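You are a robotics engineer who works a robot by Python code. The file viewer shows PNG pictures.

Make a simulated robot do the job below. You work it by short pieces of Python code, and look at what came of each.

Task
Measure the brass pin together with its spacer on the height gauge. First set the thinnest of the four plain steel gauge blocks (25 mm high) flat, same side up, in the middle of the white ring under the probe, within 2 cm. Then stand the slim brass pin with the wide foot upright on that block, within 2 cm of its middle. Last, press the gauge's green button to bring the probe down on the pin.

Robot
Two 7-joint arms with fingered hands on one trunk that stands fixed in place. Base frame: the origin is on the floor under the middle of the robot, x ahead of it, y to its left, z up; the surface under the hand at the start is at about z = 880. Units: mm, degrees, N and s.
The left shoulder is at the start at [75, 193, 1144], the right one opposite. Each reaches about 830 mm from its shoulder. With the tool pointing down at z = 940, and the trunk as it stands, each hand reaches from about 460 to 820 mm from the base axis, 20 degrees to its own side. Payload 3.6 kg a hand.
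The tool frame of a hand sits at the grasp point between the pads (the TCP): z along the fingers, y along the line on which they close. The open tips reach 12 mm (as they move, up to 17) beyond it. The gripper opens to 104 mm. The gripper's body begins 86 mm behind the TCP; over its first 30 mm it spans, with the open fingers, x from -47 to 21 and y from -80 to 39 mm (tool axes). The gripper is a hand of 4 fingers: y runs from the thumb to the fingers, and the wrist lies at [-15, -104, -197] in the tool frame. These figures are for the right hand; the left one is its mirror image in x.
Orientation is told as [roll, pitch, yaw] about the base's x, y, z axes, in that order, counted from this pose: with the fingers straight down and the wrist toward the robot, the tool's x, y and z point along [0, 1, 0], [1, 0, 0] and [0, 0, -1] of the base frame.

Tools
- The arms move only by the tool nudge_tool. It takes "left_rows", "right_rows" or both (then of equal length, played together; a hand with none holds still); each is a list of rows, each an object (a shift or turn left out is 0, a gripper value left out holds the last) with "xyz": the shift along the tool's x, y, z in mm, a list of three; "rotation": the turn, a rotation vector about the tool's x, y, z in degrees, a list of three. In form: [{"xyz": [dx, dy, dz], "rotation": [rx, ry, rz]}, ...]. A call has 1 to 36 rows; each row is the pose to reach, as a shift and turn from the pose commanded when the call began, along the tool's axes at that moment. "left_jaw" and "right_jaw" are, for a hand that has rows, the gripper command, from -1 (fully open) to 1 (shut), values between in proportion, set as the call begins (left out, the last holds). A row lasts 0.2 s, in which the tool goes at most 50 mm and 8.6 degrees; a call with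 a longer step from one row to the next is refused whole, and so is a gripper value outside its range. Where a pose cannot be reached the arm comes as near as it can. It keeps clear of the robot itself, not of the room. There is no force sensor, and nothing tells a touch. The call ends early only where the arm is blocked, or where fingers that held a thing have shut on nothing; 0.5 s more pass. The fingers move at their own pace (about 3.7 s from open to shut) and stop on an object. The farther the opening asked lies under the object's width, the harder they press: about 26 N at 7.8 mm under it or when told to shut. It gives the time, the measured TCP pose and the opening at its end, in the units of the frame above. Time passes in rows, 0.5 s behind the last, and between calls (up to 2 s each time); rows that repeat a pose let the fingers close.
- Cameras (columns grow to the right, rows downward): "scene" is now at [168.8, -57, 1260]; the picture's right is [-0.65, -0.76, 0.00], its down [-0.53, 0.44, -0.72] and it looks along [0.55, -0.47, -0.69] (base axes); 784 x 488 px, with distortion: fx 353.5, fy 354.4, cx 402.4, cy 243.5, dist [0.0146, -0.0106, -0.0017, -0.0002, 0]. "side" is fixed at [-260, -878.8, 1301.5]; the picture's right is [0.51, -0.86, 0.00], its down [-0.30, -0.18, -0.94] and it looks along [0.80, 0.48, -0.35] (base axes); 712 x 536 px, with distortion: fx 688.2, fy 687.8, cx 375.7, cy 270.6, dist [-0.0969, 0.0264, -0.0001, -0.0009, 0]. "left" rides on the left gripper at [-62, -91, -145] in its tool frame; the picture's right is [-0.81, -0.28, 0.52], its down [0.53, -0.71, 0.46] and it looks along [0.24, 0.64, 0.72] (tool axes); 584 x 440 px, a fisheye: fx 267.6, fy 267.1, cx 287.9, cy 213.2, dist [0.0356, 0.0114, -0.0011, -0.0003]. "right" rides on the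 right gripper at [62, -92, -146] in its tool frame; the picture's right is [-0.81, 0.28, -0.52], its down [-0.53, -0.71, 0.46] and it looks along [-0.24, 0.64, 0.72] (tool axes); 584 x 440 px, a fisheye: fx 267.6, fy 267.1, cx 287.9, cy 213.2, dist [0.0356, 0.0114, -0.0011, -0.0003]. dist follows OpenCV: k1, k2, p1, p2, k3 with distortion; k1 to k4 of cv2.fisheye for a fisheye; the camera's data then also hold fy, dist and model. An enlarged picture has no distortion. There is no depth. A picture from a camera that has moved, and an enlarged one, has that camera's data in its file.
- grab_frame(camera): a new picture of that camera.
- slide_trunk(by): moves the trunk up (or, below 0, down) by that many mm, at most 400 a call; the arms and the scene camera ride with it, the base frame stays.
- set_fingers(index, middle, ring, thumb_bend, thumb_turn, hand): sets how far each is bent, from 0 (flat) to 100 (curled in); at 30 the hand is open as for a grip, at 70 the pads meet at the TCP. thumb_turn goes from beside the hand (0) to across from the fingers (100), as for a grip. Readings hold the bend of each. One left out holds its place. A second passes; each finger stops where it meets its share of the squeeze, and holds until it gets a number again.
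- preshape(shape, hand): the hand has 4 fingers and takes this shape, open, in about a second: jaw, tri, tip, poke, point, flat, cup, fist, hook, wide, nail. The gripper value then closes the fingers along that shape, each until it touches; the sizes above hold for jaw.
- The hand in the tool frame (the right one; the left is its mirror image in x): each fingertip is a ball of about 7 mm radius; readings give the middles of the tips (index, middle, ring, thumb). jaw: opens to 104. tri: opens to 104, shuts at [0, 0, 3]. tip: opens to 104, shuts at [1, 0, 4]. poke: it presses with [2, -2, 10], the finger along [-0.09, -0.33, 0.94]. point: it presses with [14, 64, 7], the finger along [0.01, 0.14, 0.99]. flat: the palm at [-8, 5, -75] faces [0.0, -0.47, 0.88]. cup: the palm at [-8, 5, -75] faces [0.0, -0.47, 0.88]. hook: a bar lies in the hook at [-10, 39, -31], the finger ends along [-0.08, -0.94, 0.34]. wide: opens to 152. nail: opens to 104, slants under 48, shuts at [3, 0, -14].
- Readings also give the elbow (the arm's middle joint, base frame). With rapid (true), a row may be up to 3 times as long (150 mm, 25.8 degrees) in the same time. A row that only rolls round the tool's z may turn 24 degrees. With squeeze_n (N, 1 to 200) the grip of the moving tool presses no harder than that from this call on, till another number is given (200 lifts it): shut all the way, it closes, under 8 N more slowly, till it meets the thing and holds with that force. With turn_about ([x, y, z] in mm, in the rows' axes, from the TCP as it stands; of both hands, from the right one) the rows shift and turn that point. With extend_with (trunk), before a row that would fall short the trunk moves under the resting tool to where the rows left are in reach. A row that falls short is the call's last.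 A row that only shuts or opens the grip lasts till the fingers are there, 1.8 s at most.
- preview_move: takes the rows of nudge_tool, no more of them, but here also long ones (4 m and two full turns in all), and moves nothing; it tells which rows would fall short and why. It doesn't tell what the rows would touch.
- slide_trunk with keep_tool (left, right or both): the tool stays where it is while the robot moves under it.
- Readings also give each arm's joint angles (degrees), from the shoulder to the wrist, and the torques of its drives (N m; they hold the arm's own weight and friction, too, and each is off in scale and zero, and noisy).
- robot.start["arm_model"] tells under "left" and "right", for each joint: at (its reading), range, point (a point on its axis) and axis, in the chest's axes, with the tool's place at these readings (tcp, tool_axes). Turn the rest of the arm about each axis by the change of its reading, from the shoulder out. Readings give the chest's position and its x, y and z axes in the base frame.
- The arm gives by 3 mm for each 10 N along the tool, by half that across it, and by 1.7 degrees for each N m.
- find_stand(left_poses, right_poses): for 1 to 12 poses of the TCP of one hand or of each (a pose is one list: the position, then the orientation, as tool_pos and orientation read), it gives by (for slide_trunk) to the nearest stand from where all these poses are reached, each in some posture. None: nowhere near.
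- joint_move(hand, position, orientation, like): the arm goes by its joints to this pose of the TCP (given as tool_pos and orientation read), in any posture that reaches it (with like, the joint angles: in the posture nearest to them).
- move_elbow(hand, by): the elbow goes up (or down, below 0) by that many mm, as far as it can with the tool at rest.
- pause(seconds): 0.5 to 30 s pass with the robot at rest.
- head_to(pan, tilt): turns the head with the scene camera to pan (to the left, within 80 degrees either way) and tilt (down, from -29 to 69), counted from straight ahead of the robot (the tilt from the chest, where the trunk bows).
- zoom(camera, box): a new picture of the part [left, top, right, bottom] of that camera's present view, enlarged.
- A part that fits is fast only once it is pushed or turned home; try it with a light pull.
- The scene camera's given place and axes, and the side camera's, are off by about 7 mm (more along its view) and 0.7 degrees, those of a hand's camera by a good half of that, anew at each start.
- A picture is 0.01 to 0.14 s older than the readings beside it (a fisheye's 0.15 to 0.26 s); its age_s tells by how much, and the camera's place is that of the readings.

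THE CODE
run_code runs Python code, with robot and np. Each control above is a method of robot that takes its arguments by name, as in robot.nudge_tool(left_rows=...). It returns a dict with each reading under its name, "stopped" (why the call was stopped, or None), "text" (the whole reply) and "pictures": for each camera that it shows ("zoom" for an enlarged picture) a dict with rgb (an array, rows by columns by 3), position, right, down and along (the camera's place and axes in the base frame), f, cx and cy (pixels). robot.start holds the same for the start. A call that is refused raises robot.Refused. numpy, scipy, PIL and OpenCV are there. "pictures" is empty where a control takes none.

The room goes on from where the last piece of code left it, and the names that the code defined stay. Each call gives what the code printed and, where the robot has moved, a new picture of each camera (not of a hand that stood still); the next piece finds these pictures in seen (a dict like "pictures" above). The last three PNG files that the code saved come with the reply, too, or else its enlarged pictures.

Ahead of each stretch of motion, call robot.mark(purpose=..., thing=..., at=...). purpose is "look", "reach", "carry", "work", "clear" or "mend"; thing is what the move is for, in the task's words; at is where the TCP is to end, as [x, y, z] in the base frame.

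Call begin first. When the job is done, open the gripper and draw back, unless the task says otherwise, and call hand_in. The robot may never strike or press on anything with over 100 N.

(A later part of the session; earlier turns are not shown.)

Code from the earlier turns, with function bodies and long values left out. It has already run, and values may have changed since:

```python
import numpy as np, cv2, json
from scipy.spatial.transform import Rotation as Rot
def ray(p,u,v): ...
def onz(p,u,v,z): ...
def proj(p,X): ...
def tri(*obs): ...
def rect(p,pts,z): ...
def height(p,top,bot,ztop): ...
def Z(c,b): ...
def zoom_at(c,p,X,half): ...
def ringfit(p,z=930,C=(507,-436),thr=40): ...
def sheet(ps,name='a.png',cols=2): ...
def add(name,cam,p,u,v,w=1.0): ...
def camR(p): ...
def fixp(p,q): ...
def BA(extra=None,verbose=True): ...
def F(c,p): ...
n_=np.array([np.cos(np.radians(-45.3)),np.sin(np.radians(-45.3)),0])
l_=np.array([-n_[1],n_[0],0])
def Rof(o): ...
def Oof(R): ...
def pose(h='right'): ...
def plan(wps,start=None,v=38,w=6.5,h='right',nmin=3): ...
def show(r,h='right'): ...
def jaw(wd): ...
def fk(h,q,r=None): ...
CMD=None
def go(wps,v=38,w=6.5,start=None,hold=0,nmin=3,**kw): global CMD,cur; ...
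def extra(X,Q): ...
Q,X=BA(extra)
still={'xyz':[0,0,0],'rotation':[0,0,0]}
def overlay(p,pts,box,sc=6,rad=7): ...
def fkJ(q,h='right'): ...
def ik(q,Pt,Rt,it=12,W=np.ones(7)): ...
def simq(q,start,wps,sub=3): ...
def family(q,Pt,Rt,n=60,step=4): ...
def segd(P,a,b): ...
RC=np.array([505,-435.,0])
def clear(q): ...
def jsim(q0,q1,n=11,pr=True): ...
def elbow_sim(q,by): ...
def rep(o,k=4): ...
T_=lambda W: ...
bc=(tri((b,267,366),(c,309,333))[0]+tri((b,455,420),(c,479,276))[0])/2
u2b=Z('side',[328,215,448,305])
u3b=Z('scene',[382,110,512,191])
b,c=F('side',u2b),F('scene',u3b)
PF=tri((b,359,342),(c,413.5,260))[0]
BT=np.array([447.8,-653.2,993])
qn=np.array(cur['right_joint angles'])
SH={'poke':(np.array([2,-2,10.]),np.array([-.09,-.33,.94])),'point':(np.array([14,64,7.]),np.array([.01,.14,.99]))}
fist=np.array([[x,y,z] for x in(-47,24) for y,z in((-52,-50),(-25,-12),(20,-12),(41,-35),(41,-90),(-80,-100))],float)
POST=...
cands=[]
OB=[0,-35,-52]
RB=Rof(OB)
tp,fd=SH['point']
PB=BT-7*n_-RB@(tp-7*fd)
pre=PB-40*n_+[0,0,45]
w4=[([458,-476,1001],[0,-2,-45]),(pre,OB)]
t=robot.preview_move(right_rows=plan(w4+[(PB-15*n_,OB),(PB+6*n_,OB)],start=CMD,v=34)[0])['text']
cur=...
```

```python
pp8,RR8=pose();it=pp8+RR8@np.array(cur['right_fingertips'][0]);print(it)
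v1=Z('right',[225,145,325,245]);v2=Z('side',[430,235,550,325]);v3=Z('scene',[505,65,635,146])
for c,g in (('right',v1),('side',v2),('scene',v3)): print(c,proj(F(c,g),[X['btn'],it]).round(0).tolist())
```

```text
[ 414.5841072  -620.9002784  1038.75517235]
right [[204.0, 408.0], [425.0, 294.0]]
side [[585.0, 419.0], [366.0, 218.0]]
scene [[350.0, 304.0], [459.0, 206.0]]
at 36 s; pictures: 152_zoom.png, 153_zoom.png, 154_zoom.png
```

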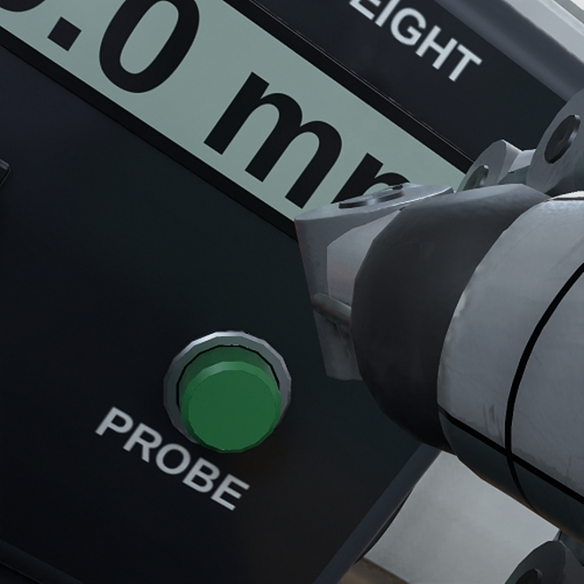

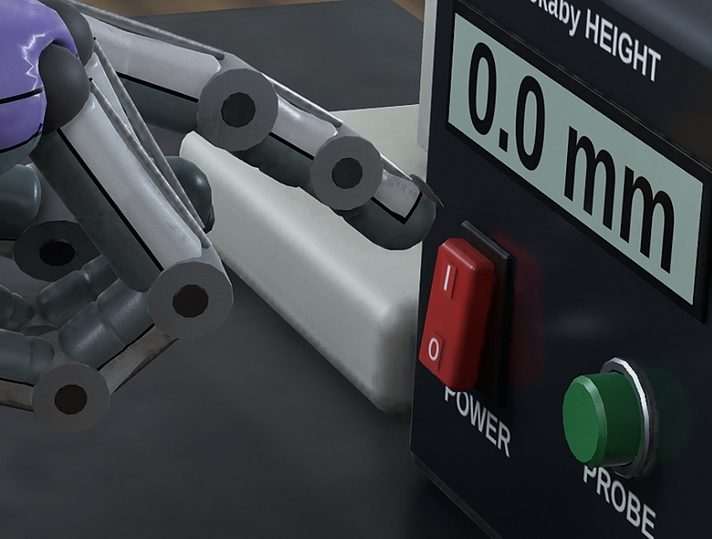

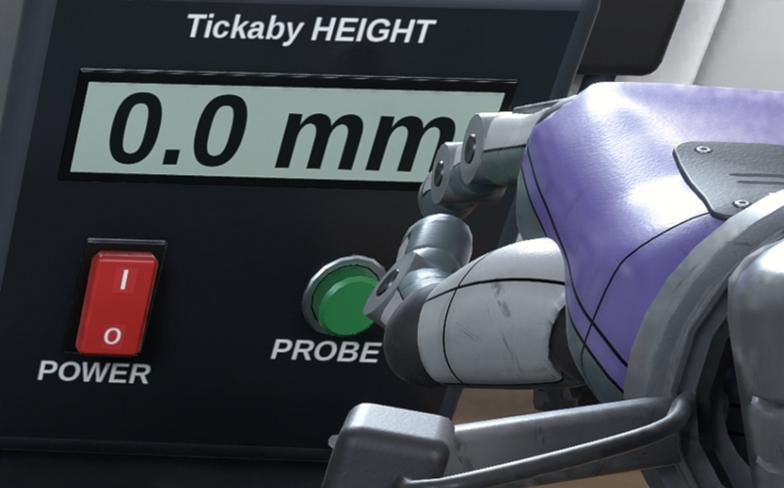

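```python
a,b,c=F('right',v1),F('side',v2),F('scene',v3)
ti,e=tri((b,402,213),(c,445,190));bt,e2=tri((b,580,421),(c,348,307));print(ti,e,bt,e2,'reading',it.round(1))
d=bt-ti;print('n',d@n_,'left',d@l_,'z',d[2])
o,dd=ray(a,228,410);bh=o+dd*((BT-o)@n_)/(dd@n_);print('hand cam',bh.round(1));d=bh-it;print('n',d@n_,'left',d@l_,'z',d[2])
print('thumb',tri((b,178,192),(c,440,243)),(pp8+RR8@np.array(cur['right_fingertips'][3])).round(1))
```

```text
[ 421.3 -625.6 1039.1] [0.6, 0.6] [ 450.3 -653.4  991.2] [0.0, 0.0] reading [ 414.6 -620.9 1038.8]
n 40.15867175517377 left 1.058812004184807 z -47.899999999999864
hand cam [ 446.5 -654.5  994.5]
n 46.32250816080191 left -0.9946224712192854 z -44.213492065102514
thumb (array([ 401.6, -588.2, 1042. ]), [0.1, 0.1]) [ 392.7 -586.5 1041.7]
at 36 s; pictures: none, as the robot has not moved
```

```python
c0=CMD[0].copy();dz=np.array([0,0,-46.])
pressP=c0+40*n_+dz
robot.mark(purpose='work',thing="gauge's green button",at=pressP.round(1).tolist())
w5=[(c0+18*n_+dz,OB),(pressP,OB)]
print(plan(w5,start=CMD,v=13)[1].round(0)[:,:3].tolist())
go(w5,v=13)
x2=Z('side',[460,245,580,335]);x3=Z('scene',[495,65,625,146])
```

```text
[[372.0, -588.0, 999.0], [372.0, -588.0, 990.0], [374.0, -589.0, 979.0], [376.0, -592.0, 968.0], [380.0, -596.0, 959.0], [388.0, -604.0, 956.0], [395.0, -611.0, 956.0], [399.0, -615.0, 956.0], [400.0, -616.0, 956.0]]
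9 rows
t 38.1 stopped None
  tool_pos [399.4, -616.0, 956.3]
  orientation [-0.1, -35.0, -52.0]
  gripper_width 95.8
  bend [29.0, 100.0, 100.0, 99.0, 87.0]
  fingertips [[13.7, 62.4, -0.1], [-10.4, -6.8, -58.4], [-24.4, -10.1, -61.9], [17.9, 31.0, -27.2]]
  joint angles [73.2, 111.0, -74.0, 121.1, 2.0, -59.6, 117.2]
  joint torques [4.26, 9.8, 5.84, -1.02, -0.91, -0.37, 0.16]
  elbow [21.9, -496.8, 1211.7]
  chest [56.6, 0.1, 1152.9]
at 39 s; pictures: scene, right, side, 156_zoom.png, 157_zoom.png
```

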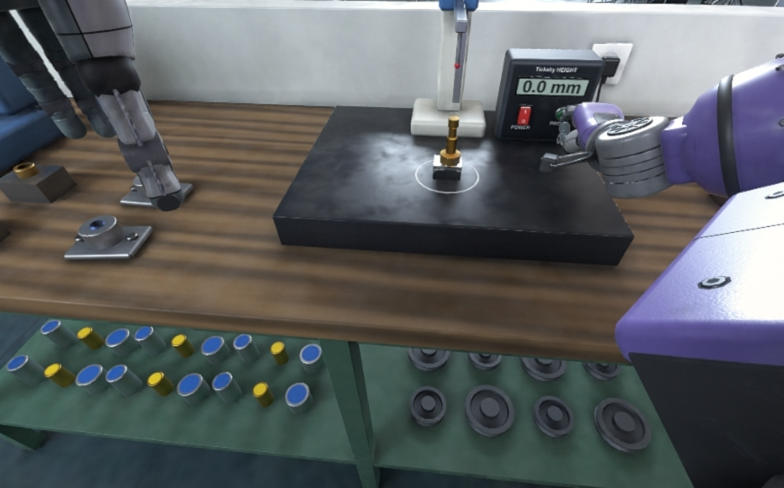

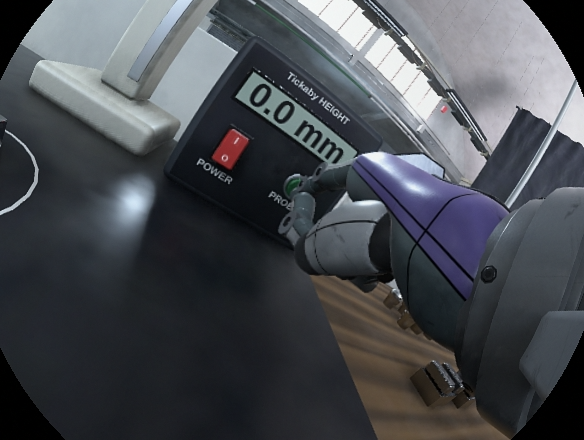

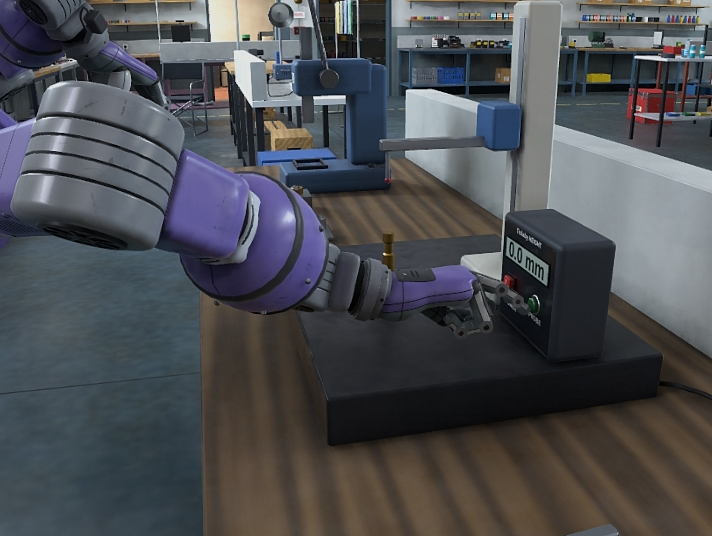

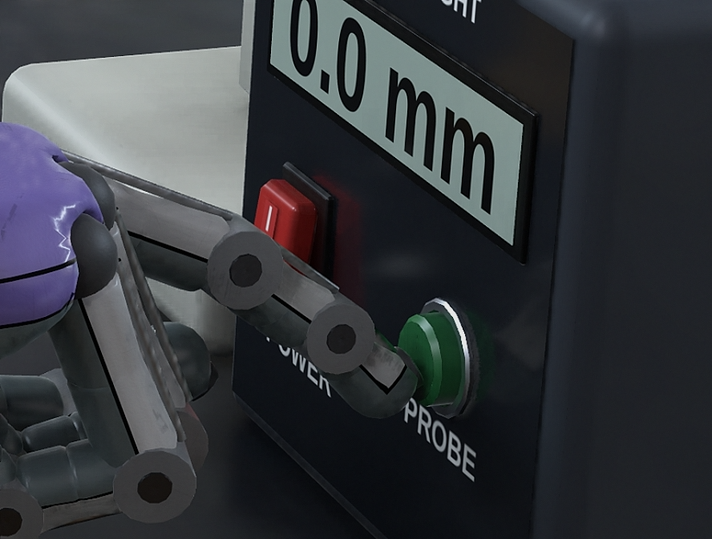

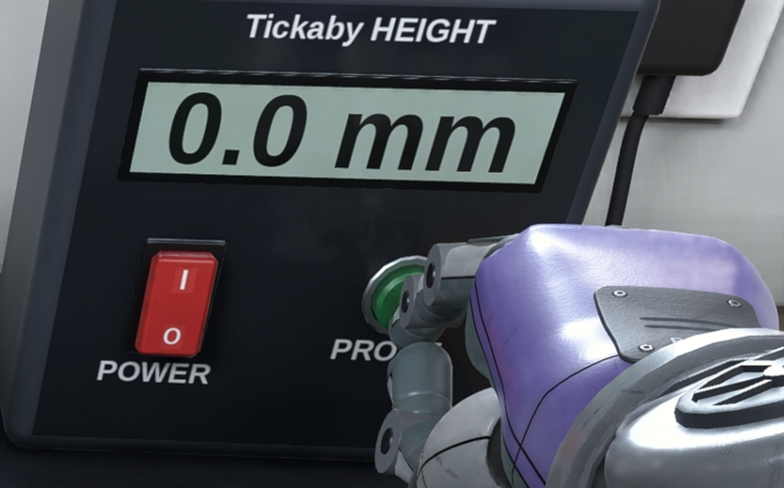

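```python
w6=[(pressP-28*n_+[0,0,6],OB),([340,-572,1060],[0,-22,-48])]
t=robot.preview_move(right_rows=plan(w6,start=CMD,v=32)[0])['text'];print(t)
if t.startswith('every row'):
    robot.mark(purpose='clear',thing="gauge's green button",at=[340,-572,1060])
    go(w6,v=32)
    cur=robot.preshape(shape='jaw',hand='right');show(cur)
e1=Z('side',[290,170,500,328]);e2=Z('scene',[380,40,640,202])
```

```text
every row is in reach
right fingertips at the last pose, as now bent (base frame): [[389.0, -606.0, 1084.0], [314.0, -558.0, 1111.0], [300.0, -565.0, 1114.0], [366.0, -574.0, 1097.0]]
7 rows
t 43.0 stopped None
  tool_pos [340.9, -571.4, 1060.2]
  orientation [0.1, -22.0, -47.8]
  gripper_width 95.8
  bend [29.0, 100.0, 100.0, 99.0, 87.0]
  fingertips [[13.7, 62.4, -0.1], [-10.4, -6.8, -58.4], [-24.4, -10.1, -61.9], [17.9, 31.0, -27.2]]
  joint angles [69.0, 137.9, -56.6, 130.9, 42.5, -40.3, 95.4]
  joint torques [1.16, 8.49, 4.88, -2.95, -0.7, -0.04, 0.14]
  elbow [-47.9, -420.8, 1320.7]
  chest [57.0, -0.1, 1152.5]
t 44.2 stopped None
  tool_pos [340.9, -571.5, 1060.0]
  orientation [0.1, -22.1, -48.0]
  gripper_width 98.0
  bend [30.0, 33.0, 37.0, 33.0, 97.0]
  fingertips [[6.1, 59.3, 2.9], [-10.9, 55.5, 4.3], [-27.6, 51.2, 1.4], [1.6, -54.8, 3.1]]
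  joint angles [69.0, 137.8, -56.7, 130.9, 42.4, -40.4, 95.5]
  joint torques [0.73, 9.2, 5.26, -2.85, -0.66, -0.01, 0.06]
  elbow [-46.7, -420.7, 1318.9]
  chest [56.9, -0.1, 1152.5]
at 45 s; pictures: scene, right, side, 162_zoom.png, 163_zoom.png
```

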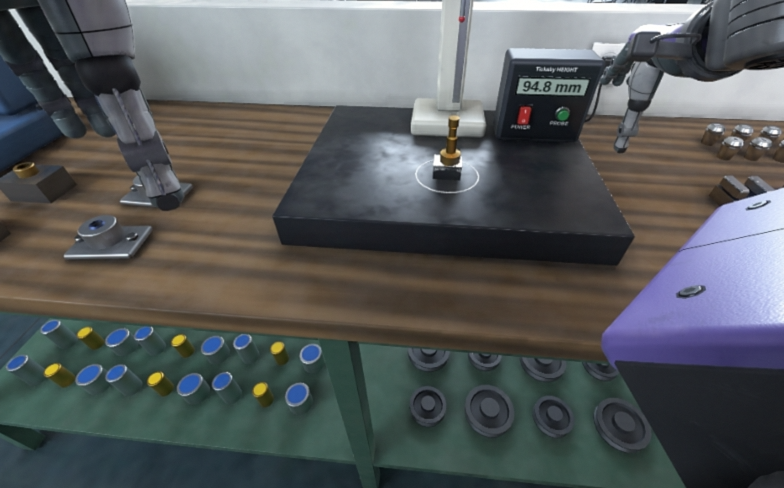

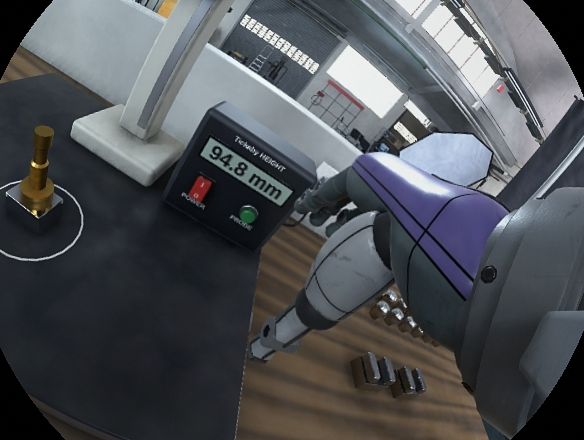

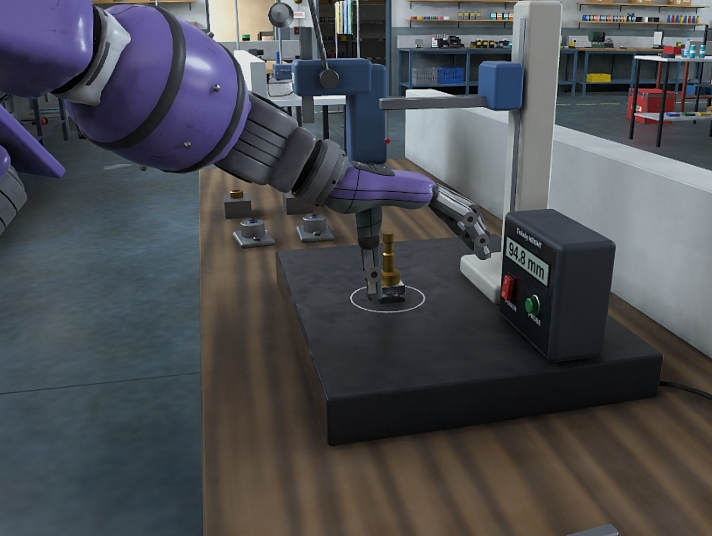

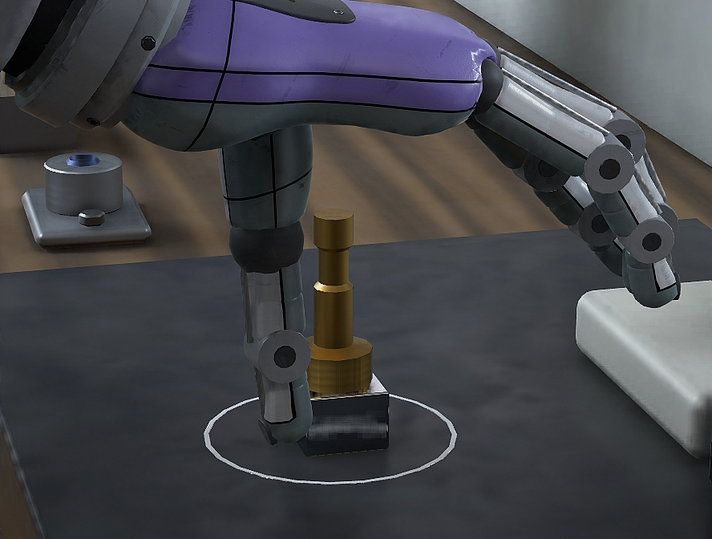

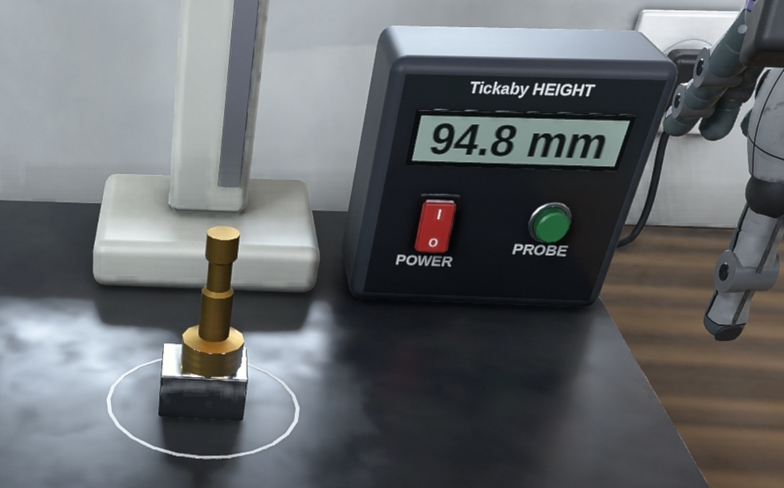

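```python
print('pin top',tri((F('side',e1),333,213),(F('scene',e2),223,233)),'block',bc,'ring',X['ring'])
Z('right',[335,315,445,425]);Z('scene',[654,130,784,211]);Z('scene',[382,110,512,191])
```

```text
pin top (array([ 504.8, -435.9, 1032.1]), [0.1, 0.1]) block [ 507.7  -434.55  961.3 ] ring [ 506.09074458 -433.7979068   936.478216  ]
at 45 s; pictures: 165_zoom.png, 166_zoom.png, 167_zoom.png
```

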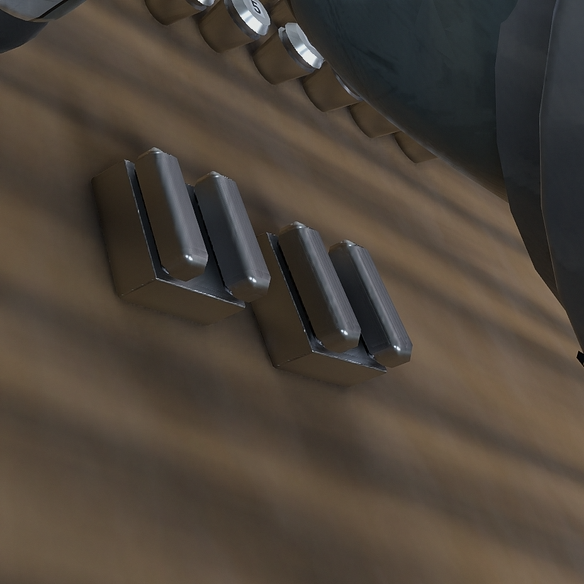

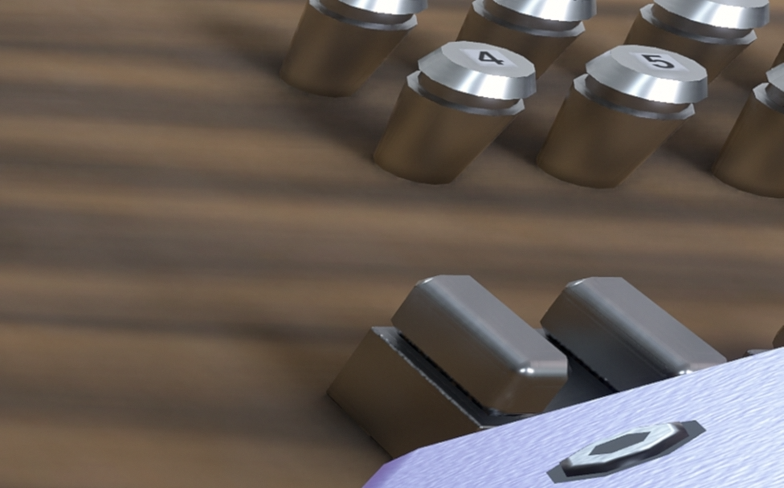

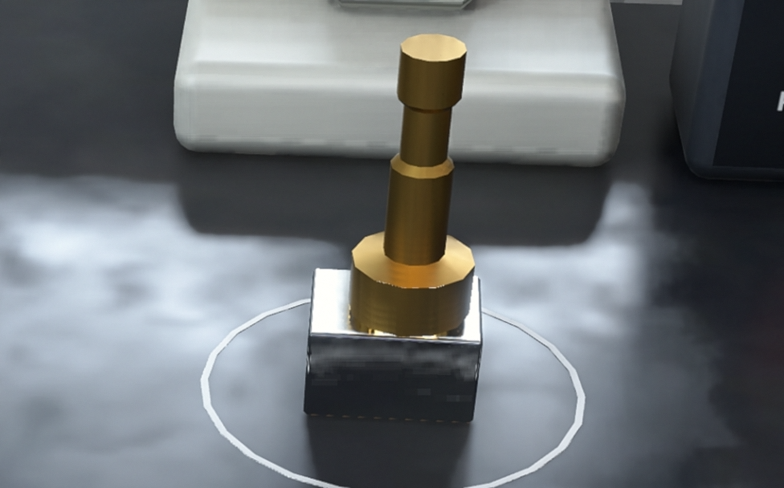

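Request:
hand_in()

```text
Handed in.
```

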